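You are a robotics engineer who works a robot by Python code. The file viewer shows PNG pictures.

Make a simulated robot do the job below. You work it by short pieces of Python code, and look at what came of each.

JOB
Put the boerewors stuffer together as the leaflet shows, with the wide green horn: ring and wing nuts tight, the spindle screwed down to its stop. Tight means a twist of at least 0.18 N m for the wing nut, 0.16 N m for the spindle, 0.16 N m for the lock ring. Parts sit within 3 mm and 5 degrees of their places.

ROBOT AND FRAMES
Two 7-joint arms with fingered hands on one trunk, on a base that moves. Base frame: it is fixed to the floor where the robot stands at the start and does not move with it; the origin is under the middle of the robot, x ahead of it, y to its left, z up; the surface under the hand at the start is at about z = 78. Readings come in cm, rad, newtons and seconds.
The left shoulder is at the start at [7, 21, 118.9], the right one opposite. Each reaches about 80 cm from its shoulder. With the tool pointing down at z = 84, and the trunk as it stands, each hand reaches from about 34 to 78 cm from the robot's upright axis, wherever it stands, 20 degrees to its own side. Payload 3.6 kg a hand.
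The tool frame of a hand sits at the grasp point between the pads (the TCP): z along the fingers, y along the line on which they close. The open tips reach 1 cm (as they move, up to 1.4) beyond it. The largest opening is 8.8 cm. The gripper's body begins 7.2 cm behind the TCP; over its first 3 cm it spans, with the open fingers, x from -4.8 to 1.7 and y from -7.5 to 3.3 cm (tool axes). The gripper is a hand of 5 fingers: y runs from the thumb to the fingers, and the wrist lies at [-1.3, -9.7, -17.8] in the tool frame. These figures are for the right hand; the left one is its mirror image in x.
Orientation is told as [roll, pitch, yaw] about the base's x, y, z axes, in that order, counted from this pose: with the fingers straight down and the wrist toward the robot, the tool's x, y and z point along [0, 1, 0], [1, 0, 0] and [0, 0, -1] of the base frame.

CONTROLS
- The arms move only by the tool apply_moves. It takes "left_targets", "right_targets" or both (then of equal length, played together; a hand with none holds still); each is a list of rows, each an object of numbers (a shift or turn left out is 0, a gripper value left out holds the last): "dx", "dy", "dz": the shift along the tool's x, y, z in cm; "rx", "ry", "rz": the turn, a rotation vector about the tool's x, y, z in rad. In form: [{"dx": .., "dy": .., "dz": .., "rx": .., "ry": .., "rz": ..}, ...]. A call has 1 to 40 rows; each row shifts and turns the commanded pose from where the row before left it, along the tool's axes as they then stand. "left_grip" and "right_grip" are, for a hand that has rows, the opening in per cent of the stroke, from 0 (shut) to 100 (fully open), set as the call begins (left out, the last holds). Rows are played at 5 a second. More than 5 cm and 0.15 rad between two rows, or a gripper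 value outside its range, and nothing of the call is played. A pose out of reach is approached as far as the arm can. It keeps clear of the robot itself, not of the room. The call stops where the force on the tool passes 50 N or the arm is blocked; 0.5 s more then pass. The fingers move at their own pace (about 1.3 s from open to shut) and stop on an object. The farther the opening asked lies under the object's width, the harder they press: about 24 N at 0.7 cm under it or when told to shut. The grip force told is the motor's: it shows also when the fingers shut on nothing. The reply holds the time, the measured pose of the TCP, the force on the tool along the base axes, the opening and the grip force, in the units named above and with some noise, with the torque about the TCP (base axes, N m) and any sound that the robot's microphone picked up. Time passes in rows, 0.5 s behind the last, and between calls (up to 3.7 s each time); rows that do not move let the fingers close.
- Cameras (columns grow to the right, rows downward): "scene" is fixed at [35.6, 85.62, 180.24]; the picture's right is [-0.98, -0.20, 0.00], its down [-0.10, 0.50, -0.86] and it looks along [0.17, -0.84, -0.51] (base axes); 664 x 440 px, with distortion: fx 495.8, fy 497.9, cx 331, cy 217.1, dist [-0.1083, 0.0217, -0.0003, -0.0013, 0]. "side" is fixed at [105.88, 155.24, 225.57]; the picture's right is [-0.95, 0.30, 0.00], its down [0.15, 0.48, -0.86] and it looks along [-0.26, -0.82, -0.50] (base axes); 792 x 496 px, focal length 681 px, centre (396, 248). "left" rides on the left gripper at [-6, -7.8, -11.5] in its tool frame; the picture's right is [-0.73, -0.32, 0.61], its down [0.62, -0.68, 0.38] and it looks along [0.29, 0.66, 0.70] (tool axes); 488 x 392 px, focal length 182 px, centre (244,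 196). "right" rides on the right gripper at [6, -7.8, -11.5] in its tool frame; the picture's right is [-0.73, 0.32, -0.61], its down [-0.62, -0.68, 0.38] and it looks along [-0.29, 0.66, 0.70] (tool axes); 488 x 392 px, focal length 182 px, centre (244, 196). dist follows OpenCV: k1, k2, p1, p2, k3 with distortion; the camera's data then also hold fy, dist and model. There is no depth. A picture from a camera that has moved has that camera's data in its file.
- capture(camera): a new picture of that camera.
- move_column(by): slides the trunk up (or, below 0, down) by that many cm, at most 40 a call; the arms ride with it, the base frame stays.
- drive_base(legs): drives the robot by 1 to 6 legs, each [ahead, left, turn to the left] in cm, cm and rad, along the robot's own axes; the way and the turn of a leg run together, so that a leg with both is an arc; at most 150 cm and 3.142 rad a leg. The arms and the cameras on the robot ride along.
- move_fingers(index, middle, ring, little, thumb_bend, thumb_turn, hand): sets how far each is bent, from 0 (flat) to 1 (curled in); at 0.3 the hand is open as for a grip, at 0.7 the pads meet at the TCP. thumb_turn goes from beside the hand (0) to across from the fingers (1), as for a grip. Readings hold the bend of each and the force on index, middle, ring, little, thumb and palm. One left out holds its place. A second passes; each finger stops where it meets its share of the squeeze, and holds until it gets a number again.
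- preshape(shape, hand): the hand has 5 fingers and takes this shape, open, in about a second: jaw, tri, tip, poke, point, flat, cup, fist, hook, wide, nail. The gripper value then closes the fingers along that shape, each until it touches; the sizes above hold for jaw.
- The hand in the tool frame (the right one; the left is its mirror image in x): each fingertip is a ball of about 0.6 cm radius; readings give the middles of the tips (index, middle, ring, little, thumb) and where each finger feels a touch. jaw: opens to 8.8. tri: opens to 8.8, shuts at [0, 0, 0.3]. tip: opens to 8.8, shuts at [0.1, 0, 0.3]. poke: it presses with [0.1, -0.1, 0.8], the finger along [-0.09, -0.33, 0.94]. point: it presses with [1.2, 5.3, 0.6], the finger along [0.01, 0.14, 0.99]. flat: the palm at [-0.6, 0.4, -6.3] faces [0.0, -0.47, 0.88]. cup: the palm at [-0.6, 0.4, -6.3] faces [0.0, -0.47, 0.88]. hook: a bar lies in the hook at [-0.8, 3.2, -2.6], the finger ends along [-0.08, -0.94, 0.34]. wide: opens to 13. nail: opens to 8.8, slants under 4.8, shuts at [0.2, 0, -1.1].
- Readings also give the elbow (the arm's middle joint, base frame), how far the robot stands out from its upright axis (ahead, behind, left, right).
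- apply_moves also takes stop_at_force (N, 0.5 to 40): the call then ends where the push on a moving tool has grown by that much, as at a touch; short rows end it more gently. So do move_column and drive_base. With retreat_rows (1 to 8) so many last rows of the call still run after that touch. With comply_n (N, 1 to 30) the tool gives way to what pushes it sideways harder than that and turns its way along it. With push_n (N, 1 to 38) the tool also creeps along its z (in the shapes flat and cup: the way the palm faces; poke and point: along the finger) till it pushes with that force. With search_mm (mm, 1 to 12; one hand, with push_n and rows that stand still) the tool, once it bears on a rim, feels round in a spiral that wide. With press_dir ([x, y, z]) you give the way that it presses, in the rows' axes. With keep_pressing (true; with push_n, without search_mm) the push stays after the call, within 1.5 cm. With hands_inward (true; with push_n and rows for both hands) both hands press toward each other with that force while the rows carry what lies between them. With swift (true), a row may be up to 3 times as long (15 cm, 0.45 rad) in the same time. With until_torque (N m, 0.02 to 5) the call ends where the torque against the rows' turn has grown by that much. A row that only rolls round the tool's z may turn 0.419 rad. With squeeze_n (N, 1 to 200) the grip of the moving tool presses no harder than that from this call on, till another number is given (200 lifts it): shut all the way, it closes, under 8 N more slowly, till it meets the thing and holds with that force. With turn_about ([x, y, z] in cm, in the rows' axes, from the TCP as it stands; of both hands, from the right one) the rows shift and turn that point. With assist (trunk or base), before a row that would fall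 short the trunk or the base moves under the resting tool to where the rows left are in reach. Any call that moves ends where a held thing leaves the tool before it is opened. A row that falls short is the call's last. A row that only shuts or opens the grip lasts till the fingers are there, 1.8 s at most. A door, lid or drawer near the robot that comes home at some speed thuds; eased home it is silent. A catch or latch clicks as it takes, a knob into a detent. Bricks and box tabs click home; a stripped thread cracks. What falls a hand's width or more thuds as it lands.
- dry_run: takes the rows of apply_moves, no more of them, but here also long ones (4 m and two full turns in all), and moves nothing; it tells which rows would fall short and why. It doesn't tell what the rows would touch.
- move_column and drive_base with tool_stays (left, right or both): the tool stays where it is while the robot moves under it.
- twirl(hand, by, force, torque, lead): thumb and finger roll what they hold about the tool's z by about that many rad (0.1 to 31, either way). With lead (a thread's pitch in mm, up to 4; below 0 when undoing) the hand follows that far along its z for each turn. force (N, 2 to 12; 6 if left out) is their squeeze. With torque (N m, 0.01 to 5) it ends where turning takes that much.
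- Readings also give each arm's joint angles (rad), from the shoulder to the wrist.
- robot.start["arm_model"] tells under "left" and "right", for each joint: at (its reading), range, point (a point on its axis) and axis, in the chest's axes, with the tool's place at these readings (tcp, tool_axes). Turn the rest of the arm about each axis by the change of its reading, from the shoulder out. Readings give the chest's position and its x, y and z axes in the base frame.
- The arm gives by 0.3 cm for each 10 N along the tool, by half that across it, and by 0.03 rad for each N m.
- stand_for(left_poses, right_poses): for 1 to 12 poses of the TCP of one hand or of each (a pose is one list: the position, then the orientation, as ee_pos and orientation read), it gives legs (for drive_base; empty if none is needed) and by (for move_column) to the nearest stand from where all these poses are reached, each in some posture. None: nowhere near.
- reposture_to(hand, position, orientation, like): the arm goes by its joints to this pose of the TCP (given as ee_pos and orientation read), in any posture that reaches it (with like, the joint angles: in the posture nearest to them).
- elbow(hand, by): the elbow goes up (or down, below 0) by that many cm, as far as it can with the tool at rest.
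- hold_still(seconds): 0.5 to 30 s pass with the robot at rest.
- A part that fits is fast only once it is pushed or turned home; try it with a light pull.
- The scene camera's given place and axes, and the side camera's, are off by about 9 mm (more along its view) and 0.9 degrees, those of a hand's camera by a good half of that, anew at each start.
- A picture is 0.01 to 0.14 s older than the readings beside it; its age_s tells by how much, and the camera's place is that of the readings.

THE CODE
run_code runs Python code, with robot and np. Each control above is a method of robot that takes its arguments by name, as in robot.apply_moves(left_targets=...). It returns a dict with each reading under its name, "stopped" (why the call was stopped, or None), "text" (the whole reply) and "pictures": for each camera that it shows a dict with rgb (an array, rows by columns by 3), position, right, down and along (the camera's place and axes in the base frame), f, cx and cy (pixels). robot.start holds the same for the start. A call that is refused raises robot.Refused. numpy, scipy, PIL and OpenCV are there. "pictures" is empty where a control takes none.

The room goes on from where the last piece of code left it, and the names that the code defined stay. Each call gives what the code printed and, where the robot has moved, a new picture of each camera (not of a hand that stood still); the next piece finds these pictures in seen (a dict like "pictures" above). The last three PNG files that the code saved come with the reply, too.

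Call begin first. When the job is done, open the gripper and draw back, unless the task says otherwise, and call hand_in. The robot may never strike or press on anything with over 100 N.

Request:
begin()

```text
The code runs in /workdir/runs/start0.
clock: 0.0
left_ee_pos: [51.46, 10.06, 121.74]
left_orientation: [0.001, 0.001, 0.004]
left_force: [0.2, -0.4, 0.4]
left_wrist_torque: [0.0, -0.01, -0.02]
left_grip_width: 8.79
left_grasp_force: 0.1
left_shape: jaw
left_bend: [0.3, 0.3, 0.3, 0.3, 0.3, 0.97]
left_finger forces: [0.0, 0.0, 0.0, 0.0, 0.0, 0.0]
left_fingertips: [[-0.55, 4.86, 0.19], [0.86, 5.01, 0.29], [2.28, 5.0, -0.02], [3.56, 4.76, -1.63], [-0.03, -5.06, 0.11]]
left_joint angles: [2.253, 0.635, -1.749, 1.817, 1.562, -1.412, 1.182]
left_elbow: [27.75, 36.73, 135.17]
right_ee_pos: [42.81, -37.54, 122.23]
right_orientation: [0.0, 0.001, -0.001]
right_force: [-0.1, 0.2, 0.1]
right_wrist_torque: [0.01, -0.02, -0.03]
right_grip_width: 8.74
right_grasp_force: 0.0
right_shape: jaw
right_bend: [0.3, 0.3, 0.3, 0.3, 0.3, 0.97]
right_finger forces: [0.0, 0.0, 0.0, 0.1, 0.0, 0.1]
right_fingertips: [[0.47, 4.94, 0.2], [-0.94, 4.99, 0.28], [-2.26, 4.99, 0.01], [-3.55, 4.85, -1.54], [0.05, -5.03, 0.12]]
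right_joint angles: [0.25, 1.967, 0.204, 1.977, -1.309, 1.234, -2.66]
right_elbow: [6.67, -49.04, 131.72]
trunk travel left (down, up): [-72.5, 21.5]
robot x, y, heading: [-0.16, 0.01, -0.001]
stands out: [57.9, 26.7, 43.5, 56.7]
chest position: [0.26, -0.11, 118.85]
chest axes: [[1.0, 0.0, -0.0021], [0.0, 1.0, 0.0009], [0.0021, -0.0009, 1.0]]
at 0 s; pictures: scene, right, left, side
```

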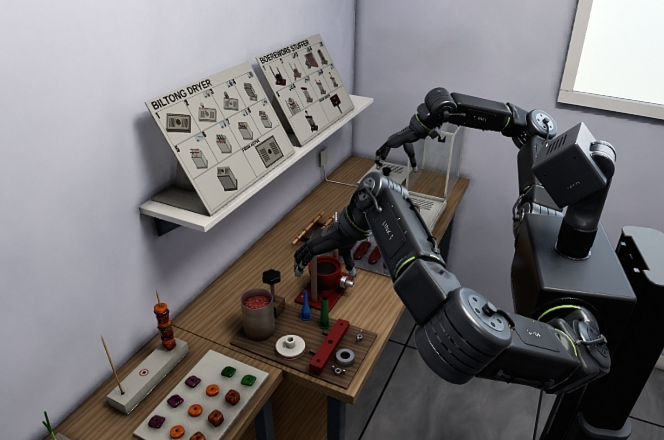

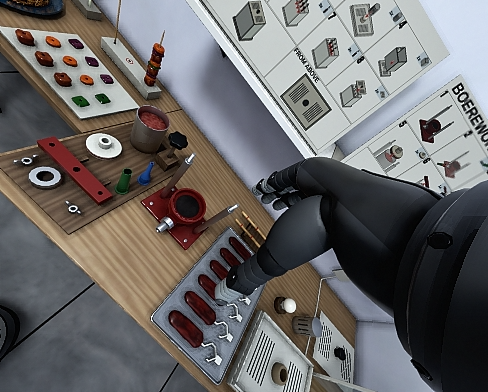

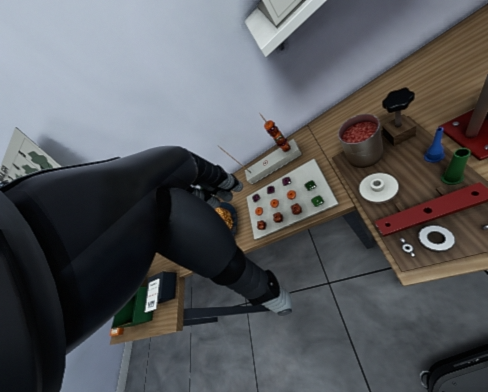

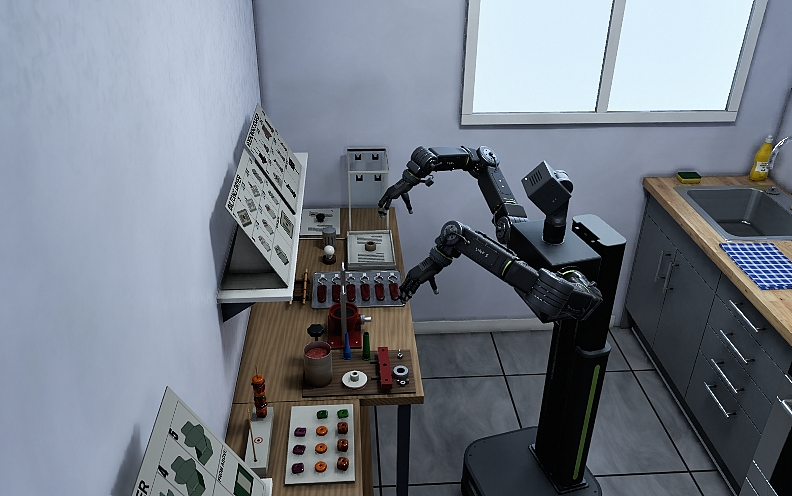

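```python
from PIL import Image
import cv2, json
print(robot.start.keys())
P=robot.start['pictures']
for k,v in P.items():
    print(k,{a:(b if a!='rgb' else b.shape) for a,b in v.items()})
print(json.dumps(robot.start['arm_model'],default=str))
def crop(pic,box,s,name):
    im=Image.fromarray(pic['rgb'] if isinstance(pic,dict) else pic).crop(box)
    im=im.resize((int(im.width*s),int(im.height*s)),Image.LANCZOS); im.save(name)
crop(P['scene'],(240,20,380,160),7,'a.png')
crop(P['scene'],(220,230,400,410),6,'b.png')
crop(P['right'],(0,90,260,290),4,'c.png')
```

```text
dict_keys(['stopped', 'text', 'clock', 'left_ee_pos', 'left_orientation', 'left_force', 'left_wrist_torque', 'left_grip_width', 'left_grasp_force', 'left_shape', 'left_bend', 'left_finger forces', 'left_fingertips', 'left_joint angles', 'left_elbow', 'right_ee_pos', 'right_orientation', 'right_force', 'right_wrist_torque', 'right_grip_width', 'right_grasp_force', 'right_shape', 'right_bend', 'right_finger forces', 'right_fingertips', 'right_joint angles', 'right_elbow', 'trunk travel left (down, up)', 'robot x, y, heading', 'stands out', 'chest position', 'chest axes', 'pictures', 'arm_model'])
scene {'position': array([ 35.6 ,  85.62, 180.24]), 'right': array([-0.9801, -0.1986,  0.    ]), 'down': array([-0.1011,  0.4989, -0.8607]), 'along': array([ 0.171 , -0.8436, -0.509 ]), 'f': 495.8, 'cx': 331.0, 'cy': 217.1, 'fy': 497.9, 'dist': array([-0.1083,  0.0217, -0.0003, -0.0013,  0.    ]), 'model': 'radial', 'age_s': 0.09, 'rgb': (440, 664, 3)}
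right {'position': array([ 34.9 , -31.61, 133.59]), 'right': array([ 0.3236, -0.7268,  0.6059]), 'down': array([-0.683 , -0.6226, -0.382 ]), 'along': array([ 0.6548, -0.2902, -0.6978]), 'f': 181.7, 'cx': 244.0, 'cy': 196.0, 'age_s': 0.035, 'rgb': (392, 488, 3)}
left {'position': array([ 43.71,   4.07, 133.36]), 'right': array([-0.3219, -0.727 , -0.6065]), 'down': array([-0.6823,  0.6223, -0.3838]), 'along': array([ 0.6565,  0.2901, -0.6963]), 'f': 181.7, 'cx': 244.0, 'cy': 196.0, 'age_s': 0.044, 'rgb': (392, 488, 3)}
side {'position': array([105.88, 155.24, 225.57]), 'right': array([-0.9534,  0.3017,  0.    ]), 'down': array([ 0.1516,  0.4791, -0.8646]), 'along': array([-0.2609, -0.8243, -0.5025]), 'f': 681.4, 'cx': 396.0, 'cy': 248.0, 'age_s': 0.06, 'rgb': (496, 792, 3)}
{"left": {"at": [2.25357, 0.63495, -1.74917, 1.81636, 1.56155, -1.41162, 1.18194], "range": [[-1.15192, 2.96706], [-0.40143, 2.56563], [-2.56563, 2.56563], [0.03491, 2.51327], [-2.86234, 2.86234], [-1.41372, 1.41372], [-3.00197, 3.00197]], "point": [[6.75, 14.34, 0.02], [6.75, 21.13, 0.01], [12.49, 26.6, 4.69], [27.52, 37.04, 16.3], [33.37, 29.65, 18.85], [41.21, 11.58, 20.86], [44.53, 11.57, 16.48]], "axis": [[0.0, -1.0, 0.0009], [-0.6326, 0.0007, 0.7745], [-0.6235, -0.5936, -0.5088], [0.5411, 0.1421, -0.8289], [-0.3959, 0.9126, -0.1019], [-0.7369, -0.382, -0.5577], [-0.6037, 0.0008, 0.7972]], "slides": [false, false, false, false, false, false, false], "tcp": [50.94, 10.29, 3.11], "tool_axes": [[-0.0019, 1.0, -0.0025], [1.0, 0.0019, 0.0024], [0.0024, -0.0025, -1.0]]}, "right": {"at": [0.24888, 1.96699, 0.20455, 1.97781, -1.30882, 1.23377, -2.65988], "range": [[-1.15192, 2.96706], [-0.40143, 2.56563], [-2.56563, 2.56563], [0.03491, 2.51327], [-2.86234, 2.86234], [-1.41372, 1.41372], [-3.00197, 3.00197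]], "point": [[6.75, -14.13, 0.04], [6.75, -20.93, 0.05], [5.87, -29.41, 3.49], [6.44, -48.99, 12.77], [15.29, -47.29, 16.52], [32.45, -38.62, 21.3], [35.77, -38.63, 16.92]], "axis": [[0.0, -1.0, 0.0009], [-0.9687, -0.0002, -0.2483], [-0.0958, -0.9222, 0.3746], [-0.4211, 0.3785, 0.8242], [0.8662, 0.4374, 0.2417], [-0.3689, 0.8859, -0.2811], [0.6045, -0.001, -0.7966]], "slides": [false, false, false, false, false, false, false], "tcp": [42.19, -37.39, 3.55], "tool_axes": [[0.0002, 1.0, -0.0011], [1.0, -0.0002, 0.0034], [0.0034, -0.0011, -1.0]]}}
at 0 s; pictures: a.png, b.png, c.png
```

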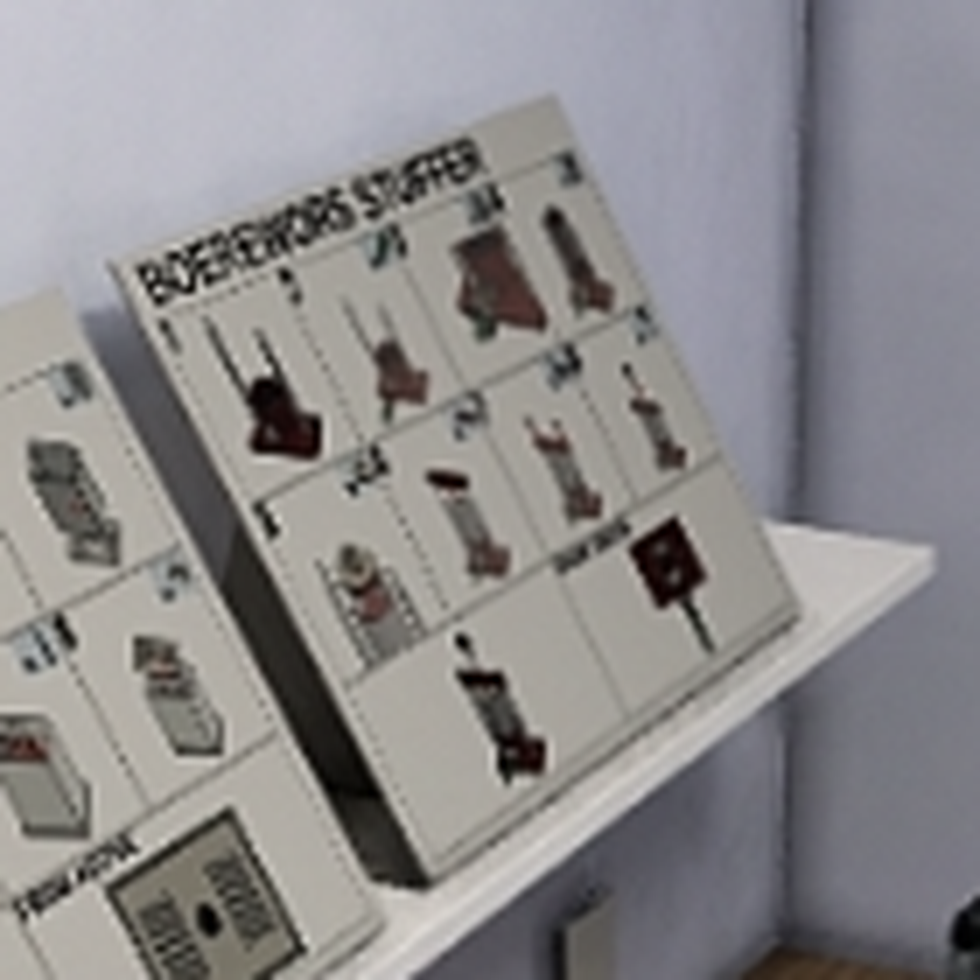

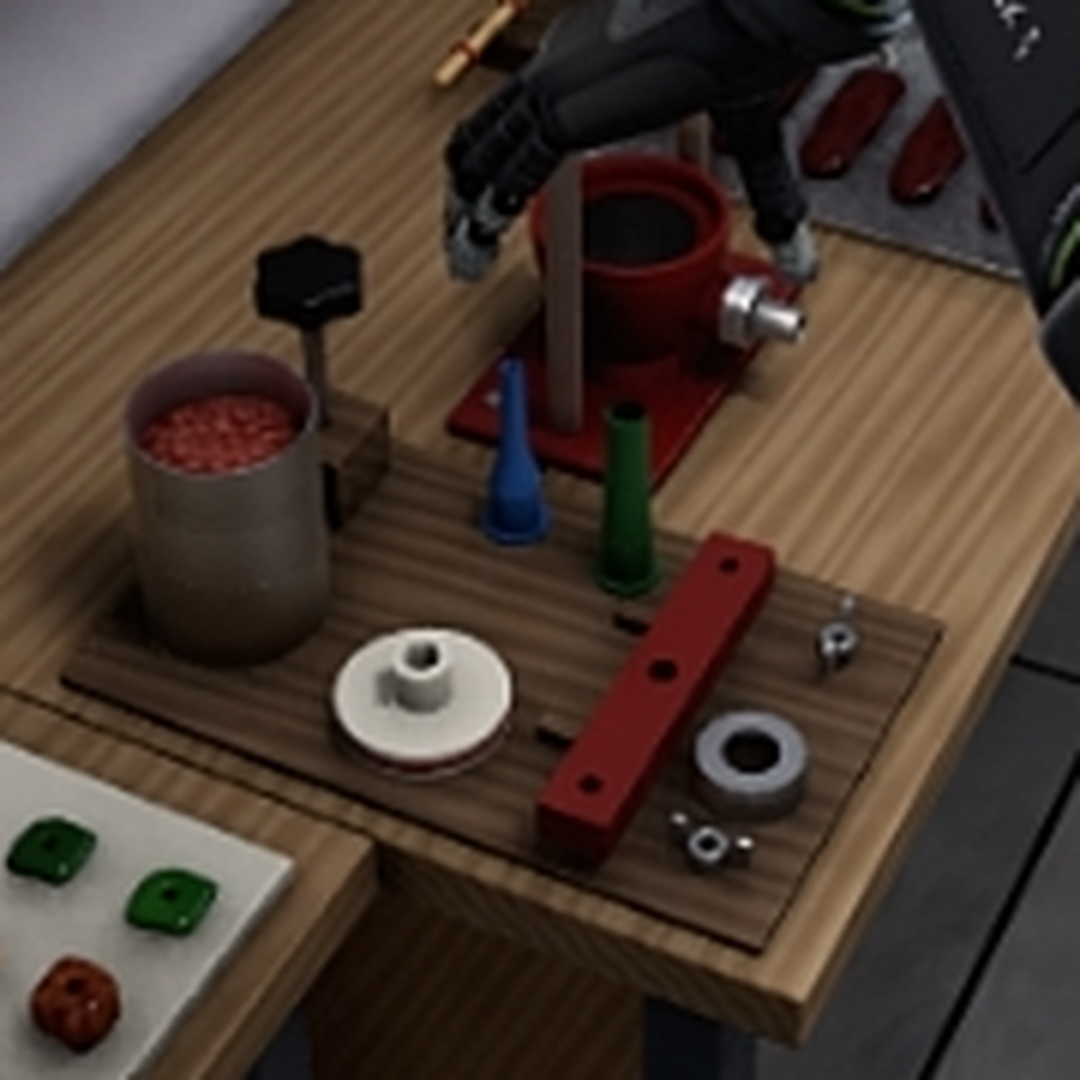

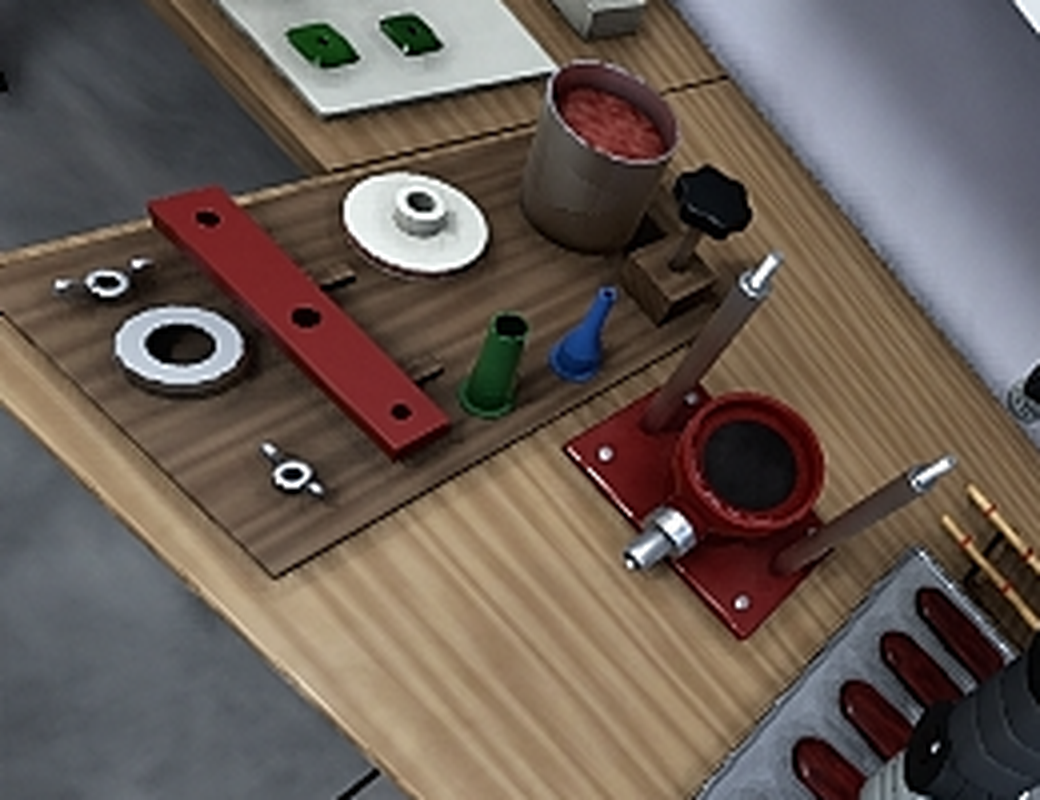

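```python
from scipy.spatial.transform import Rotation as Rot
from PIL import ImageDraw
np.set_printoptions(precision=3,suppress=True,linewidth=150)
R0=np.array([[0,1,0],[1,0,0],[0,0,-1.]]).T
def ori2R(o): return Rot.from_euler('xyz',o).as_matrix()@R0
def R2ori(R): return Rot.from_matrix(R@R0.T).as_euler('xyz')
def Kd(p):
    K=np.array([[p['f'],0,p['cx']],[0,p.get('fy',p['f']),p['cy']],[0,0,1.]])
    d=np.array(p.get('dist',np.zeros(5)),float)
    return K,d
def camR(p):
    M=np.array([p['right'],p['down'],p['along']],float).T
    u,s,vt=np.linalg.svd(M); return u@vt
def ray(p,uv):
    K,d=Kd(p)
    n=cv2.undistortPoints(np.array([[uv]],float),K,d)[0,0]
    v=camR(p)@np.array([n[0],n[1],1]); return np.array(p['position'],float),v/np.linalg.norm(v)
def proj(p,X):
    K,d=Kd(p); X=np.atleast_2d(np.array(X,float))
    Y=(X-p['position'])@camR(p)
    r,_=cv2.projectPoints(Y,np.zeros(3),np.zeros(3),K,d); return r[:,0,:]
def onz(p,uv,z):
    o,v=ray(p,uv); return o+v*(z-o[2])/v[2]
def tri(*obs):
    A=np.zeros((3,3));b=np.zeros(3);rs=[]
    for p,uv in obs:
        o,v=ray(p,uv);M=np.eye(3)-np.outer(v,v);A+=M;b+=M@o;rs.append((o,M))
    X=np.linalg.solve(A,b)
    return X,[round(float(np.linalg.norm(M@(X-o))),2) for o,M in rs]
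S=P['scene'];D=P['side'];Rc=P['right'];Lc=P['left']
crop(D,(210,90,420,320),4.5,'a.png')
crop(D,(290,255,430,405),7,'b.png')
crop(Lc,(320,70,488,290),5,'c.png')
print('ring',tri((S,(220+750/6,230+750/6)),(Rc,(180/4,90+345/4)),(Lc,(436,237)),(D,(400,371))))
print('piston',tri((S,(220+423/6,230+655/6)),(Rc,(420/4,90+203/4)),(Lc,(377,183)),(D,(354,375))))
print('green',tri((S,(220+627/6,230+411/6)),(Rc,(512/4,90+325/4)),(Lc,(462,152)),(D,(366,334))))
```

```text
ring (array([50.921, -8.753, 79.368]), [0.84, 0.94, 1.05, 1.77])
piston (array([66.526, -9.468, 81.083]), [1.19, 1.02, 0.69, 1.46])
green (array([ 59.374, -20.871,  87.714]), [1.02, 0.86, 0.75, 1.43])
at 0 s; pictures: a.png, b.png, c.png
```

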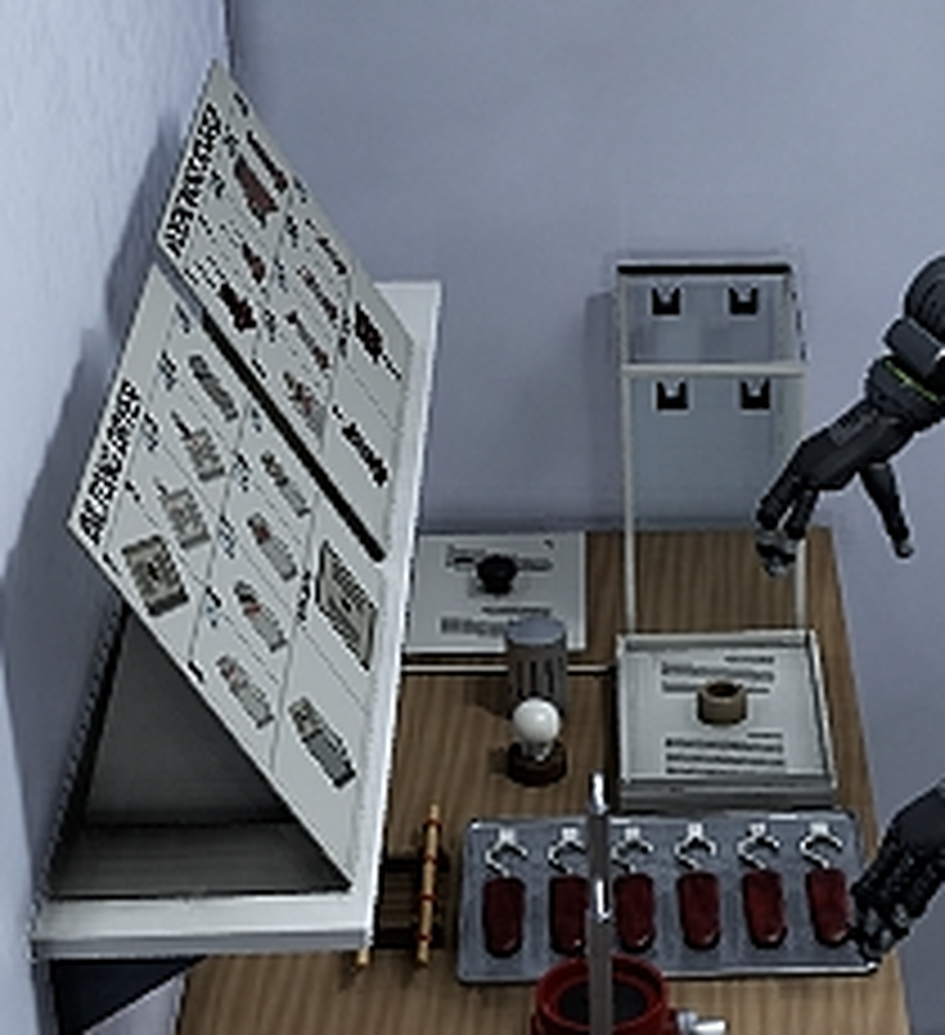

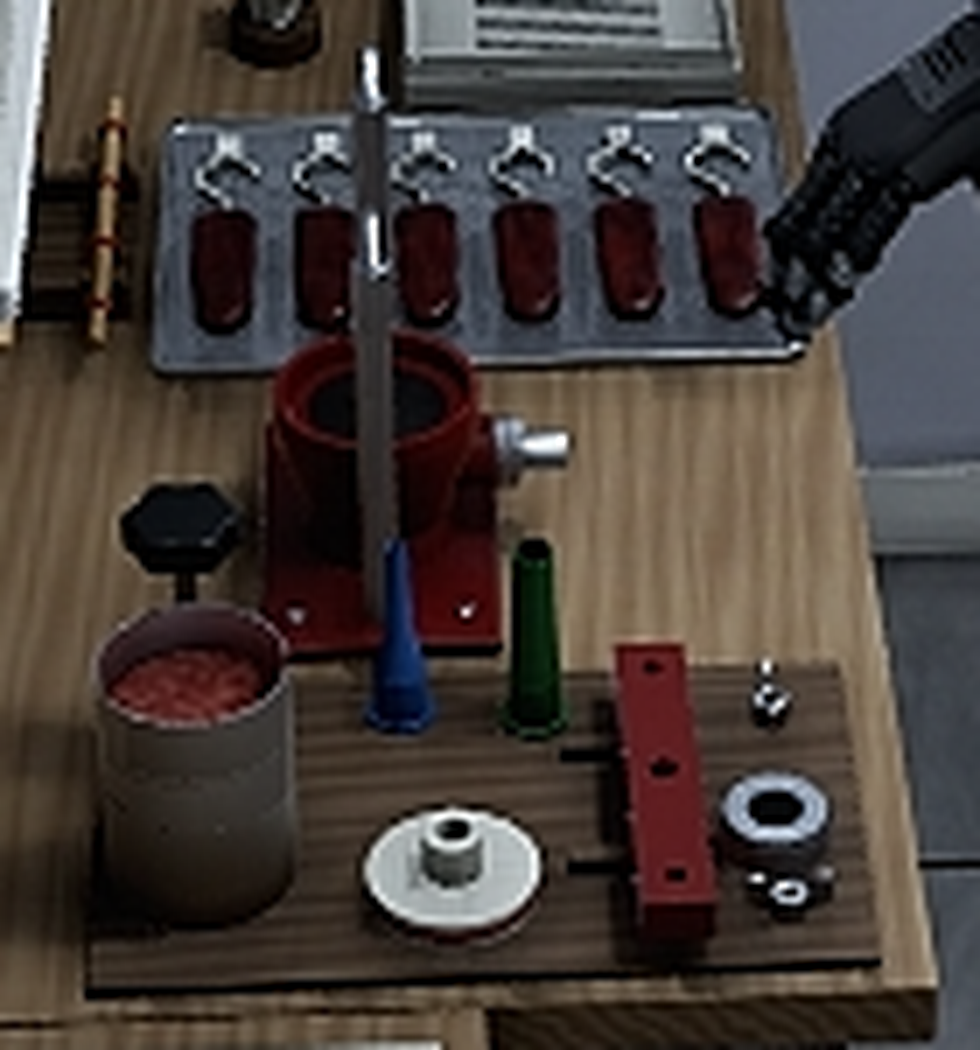

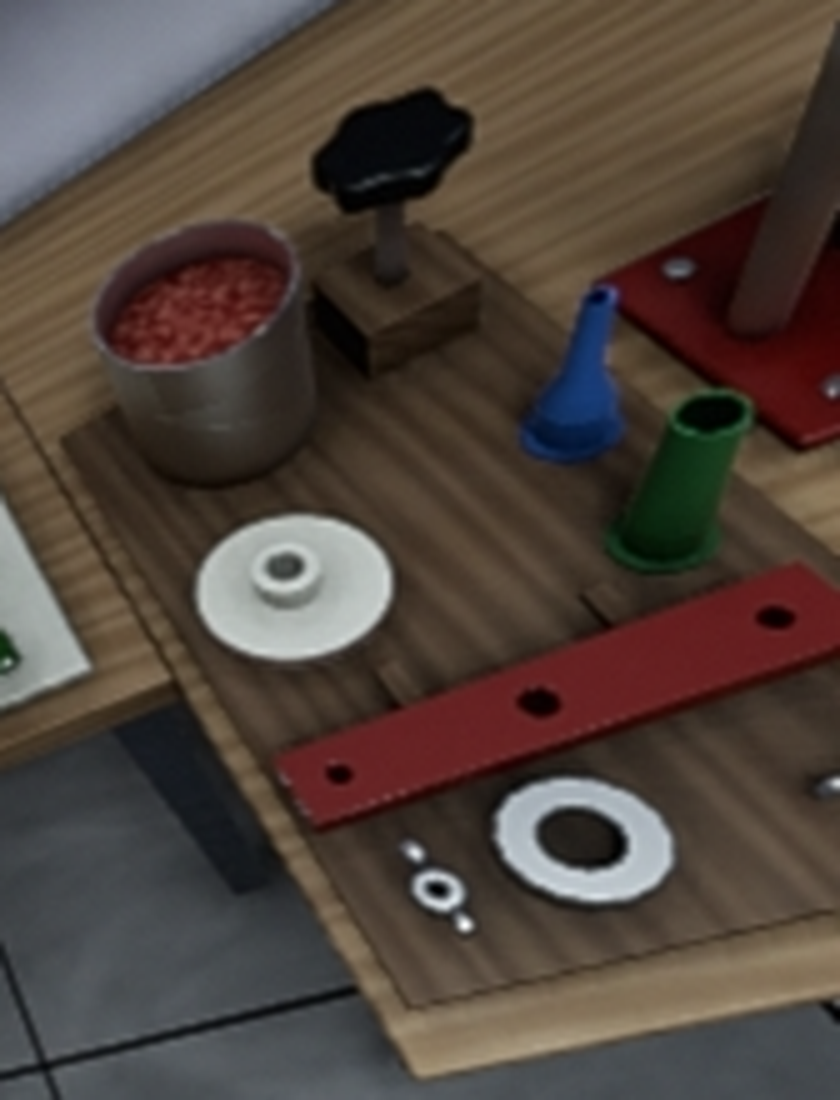

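```python
sc=lambda u,v:(240+u/7,20+v/7); sd=lambda u,v:(210+u/4.5,90+v/4.5)
TL=tri((S,sc(108,260)),(D,sd(158,242)));TR=tri((S,sc(553,96)),(D,sd(217,60)))
BL=tri((S,sc(428,880)),(D,sd(385,555)));BR=tri((S,sc(802,617)),(D,sd(415,345)))
print(TL,TR,BL,BR,sep='\n')
print('shelf',tri((S,sc(933,548)),(D,sd(440,283))))
s2=lambda u,v:(220+u/6,230+v/6); d2=lambda u,v:(290+u/7,255+v/7); r2=lambda u,v:(u/4,90+v/4); l2=lambda u,v:(320+u/5,70+v/5)
print('post1 top',tri((Rc,r2(775,258)),(D,d2(375,215))))
print('post2 top',tri((Rc,r2(950,462)),(D,d2(370,50))))
print('spout',tri((Rc,r2(632,560)),(D,d2(568,445)),(S,s2(800,323))))
print('cup',tri((Rc,r2(750,462)),(D,d2(378,392)),(S,s2(630,215))))
print('knob',tri((Rc,r2(715,200)),(D,d2(182,515)),(S,s2(308,270)),(Lc,l2(393,140))))
print('cyl',tri((Rc,r2(615,112)),(D,d2(193,665)),(S,s2(222,410)),(Lc,l2(197,293))))
```

```text
(array([ 89.183, -59.762, 144.611]), [1.56, 1.56])
(array([  79.054, -102.298,  144.153]), [1.86, 1.86])
(array([ 75.058, -58.584, 117.287]), [1.35, 1.35])
(array([  64.501, -100.726,  116.636]), [1.73, 1.73])
shelf (array([  59.114, -116.03 ,  116.191]), [1.92, 1.92])
post1 top (array([ 65.263, -29.596, 101.317]), [0.38, 0.38])
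post2 top (array([ 61.922, -44.874, 101.026]), [0.25, 0.25])
spout (array([ 53.678, -35.293,  82.65 ]), [0.95, 1.34, 1.26])
cup (array([ 62.992, -37.438,  86.408]), [1.2, 1.25, 1.38])
knob (array([ 75.696, -23.71 ,  91.22 ]), [1.11, 1.06, 1.19, 0.47])
cyl (array([ 77.138, -14.57 ,  89.71 ]), [1.06, 1.12, 1.15, 0.56])
at 0 s; pictures: none, as the robot has not moved
```

```python
last=dict(robot.start)
pics=dict(robot.start['pictures'])
def upd(r):
    for k,v in r.items():
        if k!='pictures': last[k]=v
    if r.get('pictures'): pics.update(r['pictures'])
    return r
def pose(h): return np.array(last[h+'_ee_pos'],float),ori2R(last[h+'_orientation'])
def mkrows(p0,R_0,wps,step=3.0,rstep=0.12):
    rows=[];p=np.array(p0,float);R=R_0.copy()
    for (p1,R1) in wps:
        p1=np.array(p1,float); R1=R if R1 is None else R1
        rv=Rot.from_matrix(R.T@R1).as_rotvec()
        n=int(max(1,np.ceil(np.linalg.norm(p1-p)/step-1e-6),np.ceil(np.linalg.norm(rv)/rstep-1e-6)))
        dp=(p1-p)/n
        for i in range(n):
            d=R.T@dp
            rows.append(dict(dx=float(d[0]),dy=float(d[1]),dz=float(d[2]),rx=float(rv[0]/n),ry=float(rv[1]/n),rz=float(rv[2]/n)))
            R=R@Rot.from_rotvec(rv/n).as_matrix()
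        p=p1
    return rows
def brief(h,r=None):
    r=r or last
    print(h,'t',r.get('clock'),'pos',np.array(last[h+'_ee_pos']),'ori',np.array(last[h+'_orientation']),'F',np.array(last[h+'_force']),'T',np.array(last[h+'_wrist_torque']),'w',last[h+'_grip_width'],'gf',last[h+'_grasp_force'],'ff',last[h+'_finger forces'],'STOP' ,r.get('stopped'))
def extra(r):
    known=('left_','right_','clock','trunk travel','robot x','stands out','chest ')
    for l in r['text'].split('\n'):
        if not l.startswith(known): print('   >',l)
def play(h,rows,grip=None,quiet=False,**kw):
    r=None
    for i in range(0,len(rows),40):
        a={h+'_targets':rows[i:i+40]}
        if grip is not None: a[h+'_grip']=grip
        r=upd(robot.apply_moves(**a,**kw))
        if r['stopped']: break
    if not quiet: brief(h,r); extra(r)
    return r
def go(h,p=None,R=None,step=3.0,rstep=0.12,wps=None,**kw):
    p0,R_0=pose(h)
    if wps is None: wps=[(p0 if p is None else p,R)]
    return play(h,mkrows(p0,R_0,wps,step,rstep),**kw)
def dry(h,p=None,R=None,wps=None,step=5,rstep=0.15):
    p0,R_0=pose(h)
    if wps is None: wps=[(p0 if p is None else p,R)]
    rows=mkrows(p0,R_0,wps,step,rstep)
    if len(rows)>40: rows=mkrows(p0,R_0,wps,step*3,rstep*3)
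    r=robot.dry_run(**{h+'_targets':rows}); print(len(rows),'rows:',r['text']); return r
def cap(c):
    r=robot.capture(camera=c); upd(r); return r['pictures'][c]
CAM={'right':(np.array([6,-7.8,-11.5]),np.array([[-0.73,0.32,-0.61],[-0.62,-0.68,0.38],[-0.29,0.66,0.70]]).T),
     'left':(np.array([-6,-7.8,-11.5]),np.array([[-0.73,-0.32,0.61],[0.62,-0.68,0.38],[0.29,0.66,0.70]]).T)}
for h in CAM:
    p,R=pose(h); pc=P[h]
    CAM[h]=(R.T@(pc['position']-p),R.T@camR(pc)); print(CAM[h])
def fakecam(h,p,R):
    c,M=CAM[h]; W=R@M
    return dict(position=p+R@c,right=W[:,0],down=W[:,1],along=W[:,2],f=181.7,cx=244.,cy=196.)
LF=np.array([TL[0],TR[0],BR[0],BL[0]]); Lcn=LF.mean(0)
n=np.cross(LF[3]-LF[0],LF[1]-LF[0]); n/=np.linalg.norm(n); print(Lcn,n)
for yaw in (-0.9,-1.1,-1.3):
  for pit in (-0.3,-0.6):
    R=ori2R([0,pit,yaw]); cpos=Lcn+25*n; p=cpos-R@CAM['right'][0]
    print(yaw,pit,p,proj(fakecam('right',p,R),LF).round().tolist())
```

```text
(array([  5.922,  -7.927, -11.352]), array([[-0.726, -0.623, -0.29 ],
       [ 0.324, -0.682,  0.656],
       [-0.606,  0.383,  0.697]]))
(array([ -5.947,  -7.786, -11.618]), array([[-0.726,  0.625,  0.287],
       [-0.324, -0.679,  0.658],
       [ 0.606,  0.385,  0.696]]))
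[ 76.949 -80.343 130.672] [-0.867  0.201  0.457]
-0.9 -0.3 [ 57.439 -87.548 133.585] [[1241.0, 1420.0], [274.0, 57.0], [205.0, 226.0], [-1583.0, 112.0]]
-0.9 -0.6 [ 58.698 -89.134 137.194] [[1951.0, 2050.0], [229.0, 112.0], [169.0, 278.0], [2294.0, 108.0]]
-1.1 -0.3 [ 54.964 -87.732 133.585] [[671.0, 628.0], [240.0, 14.0], [186.0, 207.0], [12573.0, -337.0]]
-1.1 -0.6 [ 55.883 -89.537 137.194] [[712.0, 665.0], [197.0, 79.0], [145.0, 258.0], [1059.0, 109.0]]
-1.3 -0.3 [ 52.502 -87.421 133.585] [[524.0, 426.0], [195.0, -45.0], [163.0, 189.0], [1801.0, -35.0]]
-1.3 -0.6 [ 53.044 -89.372 137.194] [[511.0, 443.0], [155.0, 35.0], [117.0, 240.0], [754.0, 97.0]]
at 0 s; pictures: none, as the robot has not moved
```

```python
for rol in (0,0.4):
 for yaw in (0.1,-0.2,-0.4):
  for pit in (0,-0.3,):
    R=ori2R([rol,pit,yaw]); cpos=Lcn+27*n; p=cpos-R@CAM['right'][0]
    print(rol,yaw,pit,p,round((p-Lcn)@n,1),proj(fakecam('right',p,R),LF).round().tolist())
R=ori2R([0,-0.2,-0.3]); cpos=Lcn+27*n; p=cpos-R@CAM['right'][0]
r=dry('right',p,R)
```

```text
0 0.1 0 [ 62.031 -80.005 131.649] 13.4 [[286.0, -107.0], [482.0, 218.0], [279.0, 317.0], [129.0, 104.0]]
0 0.1 -0.3 [ 65.017 -79.706 134.498] 12.2 [[227.0, 5.0], [415.0, 235.0], [262.0, 378.0], [80.0, 152.0]]
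0 -0.2 0 [ 60.145 -82.283 131.649] 14.6 [[182.0, -291.0], [432.0, 142.0], [274.0, 266.0], [56.0, 82.0]]
0 -0.2 -0.3 [ 63.086 -82.879 134.498] 13.2 [[144.0, -101.0], [364.0, 176.0], [250.0, 313.0], [-12.0, 130.0]]
0 -0.4 0 [ 58.547 -83.446 131.649] 15.8 [[19.0, -582.0], [404.0, 97.0], [267.0, 238.0], [-13.0, 69.0]]
0 -0.4 -0.3 [ 61.311 -84.614 134.498] 14.4 [[35.0, -242.0], [336.0, 143.0], [239.0, 281.0], [-114.0, 116.0]]
0.4 0.1 0 [ 61.543 -75.141 130.238] 14.2 [[260.0, -49.0], [699.0, 151.0], [386.0, 350.0], [179.0, 162.0]]
0.4 0.1 -0.3 [ 64.943 -74.8   133.151] 12.7 [[236.0, 55.0], [564.0, 206.0], [389.0, 438.0], [152.0, 212.0]]
0.4 -0.2 0 [ 61.116 -77.492 130.238] 14.1 [[161.0, -98.0], [530.0, 79.0], [357.0, 285.0], [130.0, 164.0]]
0.4 -0.2 -0.3 [ 64.465 -78.171 133.151] 12.4 [[161.0, 19.0], [440.0, 152.0], [345.0, 347.0], [96.0, 213.0]]
0.4 -0.4 0 [ 60.451 -78.943 130.238] 14.4 [[68.0, -145.0], [458.0, 48.0], [337.0, 252.0], [91.0, 172.0]]
0.4 -0.4 -0.3 [ 63.599 -80.274 133.151] 12.7 [[93.0, -16.0], [385.0, 128.0], [319.0, 308.0], [46.0, 221.0]]
11 rows: right hand would fall short: row 4, 5, 6, 7, 8, 9, 10, 11 (row 4: joint 6, 7 at its end (1 is at the shoulder); short by 3.3 cm and 0.017 rad; no clear posture reaches the last pose from here; it does with the base 14.1 cm ahead and -14.1 to the left and the trunk moved by 15.0; with assist the robot looks for a place from which the rows are in reach)
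right fingertips at the last pose, as now bent (base frame): [[65.9, -84.4, 134.3], [65.6, -85.8, 134.2], [65.2, -87.1, 134.5], [64.3, -88.2, 136.1], [56.5, -82.0, 132.4]]
at 0 s; pictures: scene, side
```

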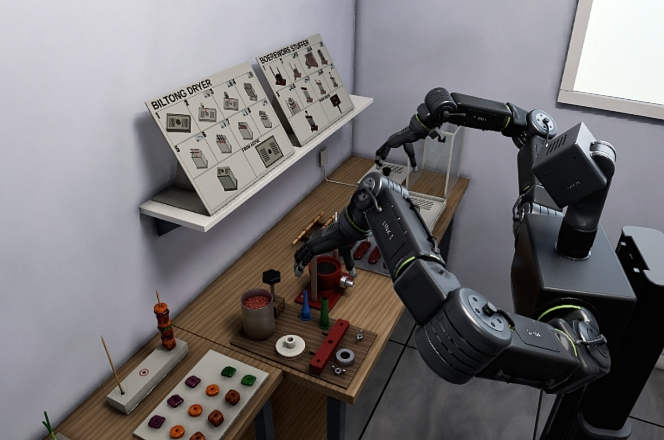

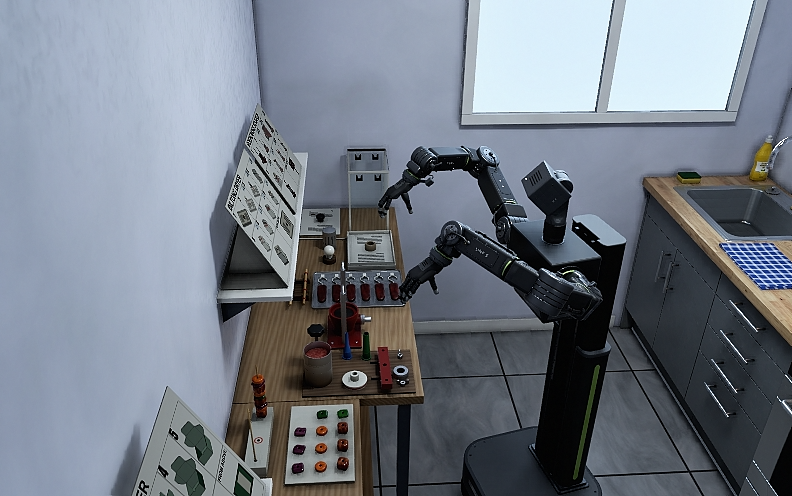

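```python
from scipy.optimize import least_squares
AM=robot.start['arm_model']
def rotm(a,t):
    K=np.array([[0,-a[2],a[1]],[a[2],0,-a[0]],[-a[1],a[0],0]]); return np.eye(3)+np.sin(t)*K+(1-np.cos(t))*K@K
AMn={}
for h in AM:
    m=AM[h]; ax=np.array(m['axis']); ax/=np.linalg.norm(ax,axis=1)[:,None]
    u,s,vt=np.linalg.svd(np.array(m['tool_axes']).T)
    AMn[h]=dict(at=np.array(m['at']),rng=np.array(m['range']),pt=np.array(m['point']),ax=ax,tcp=np.array(m['tcp']),R=u@vt)
def chest():
    return np.array(last['chest position'],float),np.array(last['chest axes'],float).T
def fk(h,q,ch=None,full=False):
    m=AMn[h]; cp,cR=ch if ch is not None else chest()
    R=cR.copy();t=cp.copy();pts=[];axs=[]
    for i in range(7):
        pts.append(R@m['pt'][i]+t);axs.append(R@m['ax'][i])
        Ri=rotm(m['ax'][i],q[i]-m['at'][i]); t=t+R@(m['pt'][i]-Ri@m['pt'][i]); R=R@Ri
    if full: return R@m['tcp']+t,R@m['R'],np.array(pts),np.array(axs)
    return R@m['tcp']+t,R@m['R']
def ik(h,p,R,q0,ch=None,it=60,center=0.0):
    m=AMn[h];q=np.array(q0,float);lo,hi=m['rng'][:,0]+0.02,m['rng'][:,1]-0.02;mid=(lo+hi)/2;half=(hi-lo)/2
    for k in range(it):
        pp,RR,pts,axs=fk(h,q,ch,True)
        e=np.r_[(p-pp)/30,Rot.from_matrix(R@RR.T).as_rotvec()]
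        J=np.vstack([np.cross(axs,pp-pts).T/30,axs.T])
        Ji=J.T@np.linalg.inv(J@J.T+1e-3*np.eye(6))
        dq=Ji@e
        if center and k<it-8:
            x=(q-mid)/half; dq+=(np.eye(7)-Ji@J)@(-center*x**5)
        s=np.abs(dq).max()
        if s>0.4: dq*=0.4/s
        q=np.clip(q+dq,lo,hi)
        if not center and np.linalg.norm(e)<1e-4: break
    pp,RR=fk(h,q,ch)
    return q,np.linalg.norm(pp-p),np.linalg.norm(Rot.from_matrix(R@RR.T).as_rotvec())
def margin(h,q):
    r=AMn[h]['rng']; return np.minimum(q-r[:,0],r[:,1]-q)
rng=np.random.default_rng(0)
def iks(h,p,R,ch=None,n=12):
    r=AMn[h]['rng'];out=[]
    for i in range(n):
        q0=last[h+'_joint angles'] if i==0 else rng.uniform(r[:,0],r[:,1])*0.8
        q,ep,er=ik(h,np.array(p,float),R,q0,ch,center=0.5)
        if ep<0.3 and er<0.02 and not any(np.abs(q-o).max()<0.4 for o in out): out.append(q)
    return sorted(out,key=lambda q:-margin(h,q).min())
def mkchest(x,y,th,z): return np.array([x,y,z],float),rotm([0,0,1],th)
print(fk('right',last['right_joint angles']),pose('right'))
th=-0.234
U=np.array([np.cos(th),np.sin(th),0]);V=np.array([-np.sin(th),np.cos(th),0]);Z=np.array([0,0,1.])
b=8*U-22*V
for z in (119,135):
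  ch=mkchest(b[0],b[1],th,z)
  for o in ([0,-0.3,0.1],[0,-0.3,-0.2],[0.4,-0.3,-0.2],[0,-0.6,-0.2]):
    R=ori2R(o); p=Lcn+27*n-R@CAM['right'][0]
    print(z,o,[(q.round(2).tolist(),margin('right',q).min().round(2)) for q in iks('right',p,R,ch)])
```

```text
(array([ 42.46 , -37.537, 122.312]), array([[ 0.001,  1.   ,  0.002],
       [ 1.   , -0.001, -0.   ],
       [-0.   ,  0.002, -1.   ]])) (array([ 42.81, -37.54, 122.23]), array([[ 0.001,  1.   , -0.001],
       [ 1.   , -0.001,  0.   ],
       [ 0.   , -0.001, -1.   ]]))
119 [0, -0.3, 0.1] []
119 [0, -0.3, -0.2] []
119 [0.4, -0.3, -0.2] []
119 [0, -0.6, -0.2] []
135 [0, -0.3, 0.1] []
135 [0, -0.3, -0.2] [([1.92, 0.14, 1.85, 0.63, 1.83, 1.02, 2.18], np.float64(0.39)), ([1.61, 0.68, -0.87, 0.63, 1.16, -1.08, -0.22], np.float64(0.34)), ([1.83, 0.13, 1.58, 0.63, -1.05, -1.11, -0.92], np.float64(0.3)), ([1.49, 0.48, -0.07, 0.63, 0.5, -1.25, -0.39], np.float64(0.16)), ([1.75, 0.74, -1.34, 0.63, -1.63, 0.95, 2.96], np.float64(0.05))]
135 [0.4, -0.3, -0.2] [([1.63, 0.63, -0.93, 0.41, 1.62, -1.09, -0.32], np.float64(0.32)), ([1.78, 0.66, -1.66, 0.4, -0.85, 0.97, 2.76], np.float64(0.24))]
135 [0, -0.6, -0.2] [([1.59, 0.82, -1.06, 0.83, 1.33, -0.73, -0.12], np.float64(0.69)), ([1.42, 0.69, -0.52, 0.83, 0.99, -0.9, -0.23], np.float64(0.52)), ([1.71, 0.06, 1.35, 0.83, -0.5, -1.09, -1.07], np.float64(0.33)), ([-0.9, 2.53, 0.29, 0.83, 0.28, 0.31, 2.2], np.float64(0.03))]
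at 0 s; pictures: none, as the robot has not moved
```

```python
def uv(X): X=np.array(X); return np.array([X@U,X@V,X[...,2]]).T
def W(u,v,z): return u*U+v*V+z*Z
for z in (20,28):
  print('base front',[uv(onz(D,q,z)).round(1) for q in [(465,450),(463,475),(530,429)]])
print('table edge',[uv(onz(D,q,77.5)).round(1) for q in [(424,396),(396,208),(360,398),(250,400)]])
print('table edge R',[onz(Rc,r2(*q),77.5).round(1) for q in [(0,335),(450,800)]])
print('counter',[uv(onz(D,q,88)).round(1) for q in [(643,180),(792,355)]])
print('dryer base',[uv(onz(D,q,80)).round(1) for q in [(347,232),(390,231),(348,265),(395,264)]])
for z in (105,110,115,120): print(z,[uv(onz(D,q,z)).round(1) for q in [(347,149),(386,149),(348,172),(389,172)]])
print('shelf', uv(tri((S,(205,229)),(D,(291,297)))[0]),uv(tri((S,sc(933,548)),(D,sd(440,283)))[0]))
print('leaflet',uv(LF))
```

```text
base front [array([ 25.6, -15.8,  20. ]), array([28.4, -3.4, 20. ]), array([ -2.9, -25.2,  20. ])]
base front [array([27.2, -8.4, 28. ]), array([29.9,  3.6, 28. ]), array([ -0.2, -17.4,  28. ])]
table edge [array([46.5, 14.6, 77.5]), array([  45.8, -116.7,   77.5]), array([66.6, 14. , 77.5]), array([100.9,  12.4,  77.5])]
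table edge R [array([46.5, -2.4, 77.5]), array([ 37.7, -35.2,  77.5])]
counter [array([ -74.4, -117.3,   88. ]), array([-70.2,  15.7,  88. ])]
dryer base [array([ 69.5, -89.9,  80. ]), array([ 50.4, -89.4,  80. ]), array([ 69.4, -61.9,  80. ]), array([ 50.2, -61.3,  80. ])]
105 [array([  68.2, -125.3,  105. ]), array([  50. , -123.9,  105. ]), array([ 68.1, -98.6, 105. ]), array([ 50.2, -97.3, 105. ])]
110 [array([  68.2, -112.8,  110. ]), array([  50.7, -111.5,  110. ]), array([ 68. , -87.2, 110. ]), array([ 50.9, -86. , 110. ])]
115 [array([  68.1, -100.3,  115. ]), array([ 51.4, -99.1, 115. ]), array([ 68. , -75.9, 115. ]), array([ 51.6, -74.7, 115. ])]
120 [array([ 68.1, -87.8, 120. ]), array([ 52.1, -86.7, 120. ]), array([ 67.9, -64.5, 120. ]), array([ 52.3, -63.4, 120. ])]
shelf [ 85.287  12.441 116.258] [ 84.407 -99.161 116.191]
leaflet [[100.609 -37.454 144.611]
 [100.62  -81.18  144.153]
 [ 86.099 -83.025 116.636]
 [ 86.597 -39.584 117.287]]
at 0 s; pictures: none, as the robot has not moved
```

```python
r=upd(robot.move_column(by=18)); print(r['stopped'])
r=upd(robot.drive_base(legs=[[0,0,-0.233],[8,-27,0]])); print(r['text'])
```

```text
None
clock: 6.5
left_ee_pos: [53.92, -30.18, 139.8]
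left_orientation: [0.001, 0.002, -0.226]
left_force: [-0.4, 0.1, 0.2]
left_wrist_torque: [0.01, -0.01, 0.0]
left_grip_width: 8.79
left_grasp_force: 0.0
left_shape: jaw
left_bend: [0.3, 0.3, 0.3, 0.3, 0.3, 0.97]
left_finger forces: [0.1, 0.0, 0.0, 0.0, 0.0, 0.0]
left_fingertips: [[-0.55, 4.86, 0.19], [0.86, 5.01, 0.29], [2.28, 5.0, -0.02], [3.56, 4.76, -1.63], [-0.03, -5.06, 0.11]]
left_joint angles: [2.257, 0.634, -1.749, 1.813, 1.566, -1.415, 1.18]
left_elbow: [36.89, 1.23, 153.21]
right_ee_pos: [34.56, -74.51, 140.28]
right_orientation: [0.0, 0.001, -0.227]
right_force: [0.6, 0.1, -0.5]
right_wrist_torque: [-0.02, -0.05, 0.02]
right_grip_width: 8.74
right_grasp_force: 0.0
right_shape: jaw
right_bend: [0.3, 0.3, 0.3, 0.3, 0.3, 0.97]
right_finger forces: [0.0, 0.1, 0.1, 0.1, 0.0, 0.1]
right_fingertips: [[0.47, 4.94, 0.2], [-0.94, 4.99, 0.28], [-2.26, 4.99, 0.01], [-3.55, 4.85, -1.54], [0.05, -5.03, 0.12]]
right_joint angles: [0.248, 1.97, 0.208, 1.974, -1.304, 1.236, -2.662]
right_elbow: [-3.02, -77.6, 149.59]
trunk travel left (down, up): [-90.3, 3.7]
robot x, y, heading: [1.61, -28.36, -0.229]
stands out: [57.8, 26.7, 43.5, 56.6]
chest position: [1.81, -28.38, 136.64]
chest axes: [[0.9741, -0.2263, -0.0018], [0.2263, 0.9741, 0.0002], [0.0017, -0.0006, 1.0]]
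at 7 s; pictures: scene, right, left, side
```

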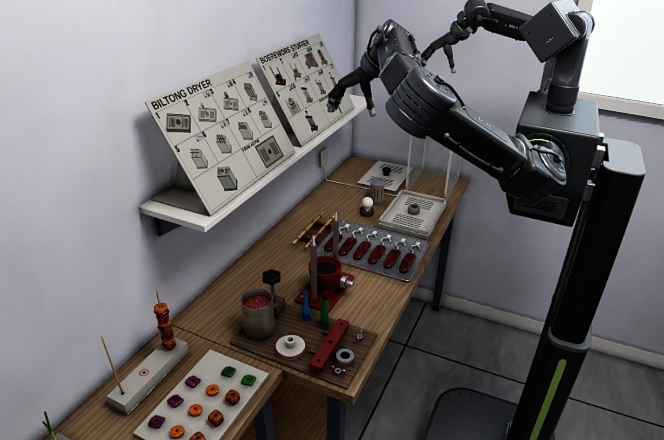

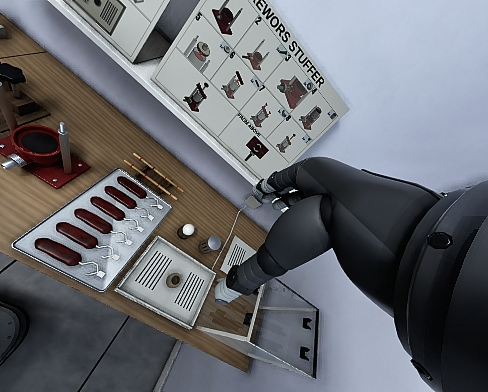

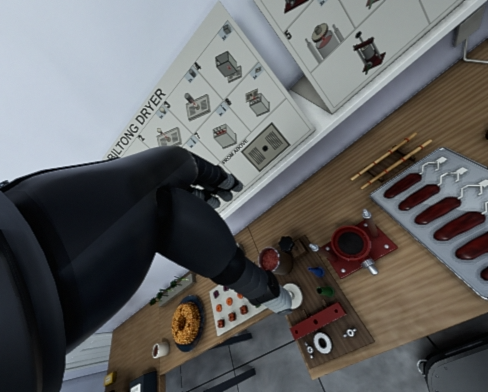

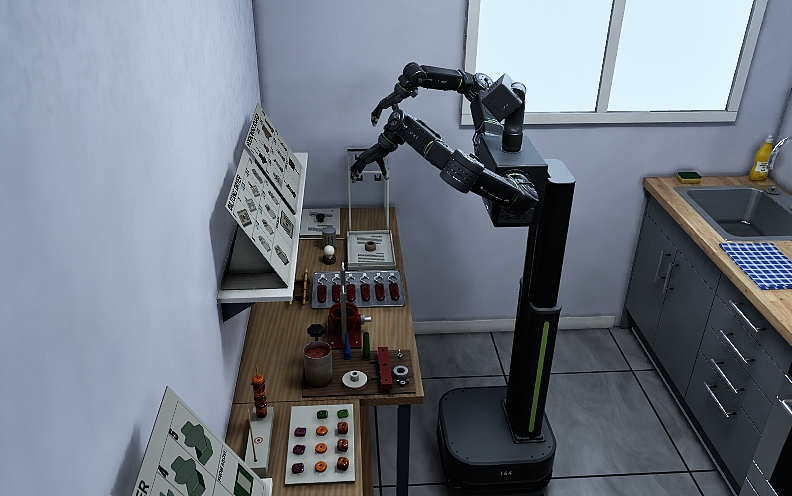

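```python
R=ori2R([0.0,-0.6,-0.2]); p=Lcn+40*n-R@CAM['right'][0]+np.array([0,0,-2])
print(uv(p))
sol=iks('right',p,R,n=20)
for q in sol: print(q.round(2),margin('right',q).min().round(2),uv(fk('right',q,None,True)[2][3]))
print(proj(fakecam('right',p,R),LF).round())
```

```text
[ 71.042 -65.989 142.044]
[ 1.5   1.21 -1.01  1.64  1.1  -0.9   0.44] 0.51 [ 28.562 -75.838 137.356]
[-0.44  2.07  0.52  1.64  1.34 -0.42  0.73] 0.49 [ 24.503 -74.19  150.134]
[ 1.92  1.25 -1.55  1.64 -1.96  0.77 -2.61] 0.39 [ 26.96  -76.231 140.996]
[-0.33  2.22  0.28  1.64 -1.75  0.26 -2.31] 0.35 [ 24.208 -72.064 153.794]
[ 2.38 -0.21  2.13  1.64  2.13  1.04  1.42] 0.19 [ 37.414 -43.957 157.624]
[ 2.29 -0.26  2.02  1.64 -0.96 -1.12 -1.66] 0.15 [ 38.78  -42.704 155.767]
[-0.28  2.51 -0.05  1.64  1.91  0.05  0.59] 0.05 [ 25.043 -66.211 159.562]
[[137.  56.]
 [287. 201.]
 [217. 320.]
 [  2. 184.]]
at 7 s; pictures: none, as the robot has not moved
```

```python
def repost(h,p,R,like=None):
    kw={} if like is None else dict(like=[float(x) for x in like])
    r=upd(robot.reposture_to(hand=h,position=[float(x) for x in p],orientation=[float(x) for x in R2ori(R)],**kw)); brief(h,r); extra(r); print('q',np.array(last[h+'_joint angles'])); return r
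p1=p-6*U
r=repost('right',p1,R,[1.5,1.21,-1.01,1.64,1.1,-0.9,0.44])
def rectify(pic,O,ex,ey,w,h,ppc):
    xs,ys=np.meshgrid(np.arange(int(w*ppc))/ppc,np.arange(int(h*ppc))/ppc)
    X=O+xs[...,None]*ex+ys[...,None]*ey
    Y=(X.reshape(-1,3)-pic['position'])@camR(pic)
    K,d=Kd(pic); x=Y[:,0]/Y[:,2]; y=Y[:,1]/Y[:,2]; r2_=x*x+y*y; f=1+d[0]*r2_+d[1]*r2_**2
    xd=x*f+2*d[2]*x*y+d[3]*(r2_+2*x*x); yd=y*f+d[2]*(r2_+2*y*y)+2*d[3]*x*y
    mx=(K[0,0]*xd+K[0,2]); my=(K[1,1]*yd+K[1,2]); mx[Y[:,2]<=0]=-10
    return cv2.remap(pic['rgb'],mx.reshape(xs.shape).astype('f4'),my.reshape(xs.shape).astype('f4'),cv2.INTER_CUBIC)
ex=(LF[1]-LF[0]);ex/=np.linalg.norm(ex); ey=np.cross(ex,n); ey*=np.sign(-ey[2])
pc=cap('right')
Image.fromarray(rectify(pc,LF[0]-3*ex-3*ey,ex,ey,50,38,24)).save('a.png')
```

```text
right t 10.5 pos [ 47.85 -79.38 142.05] ori [ 0.002 -0.597 -0.201] F [ 1.4 -0.2 -0.1] T [ 0.02  0.01 -0.01] w 8.76 gf 0.1 ff [0.1, 0.0, 0.0, 0.0, 0.0, 0.1] STOP None
q [ 1.974  1.433 -1.545  1.888  1.161 -0.843  0.593]
at 11 s; pictures: scene, right, side, a.png
```

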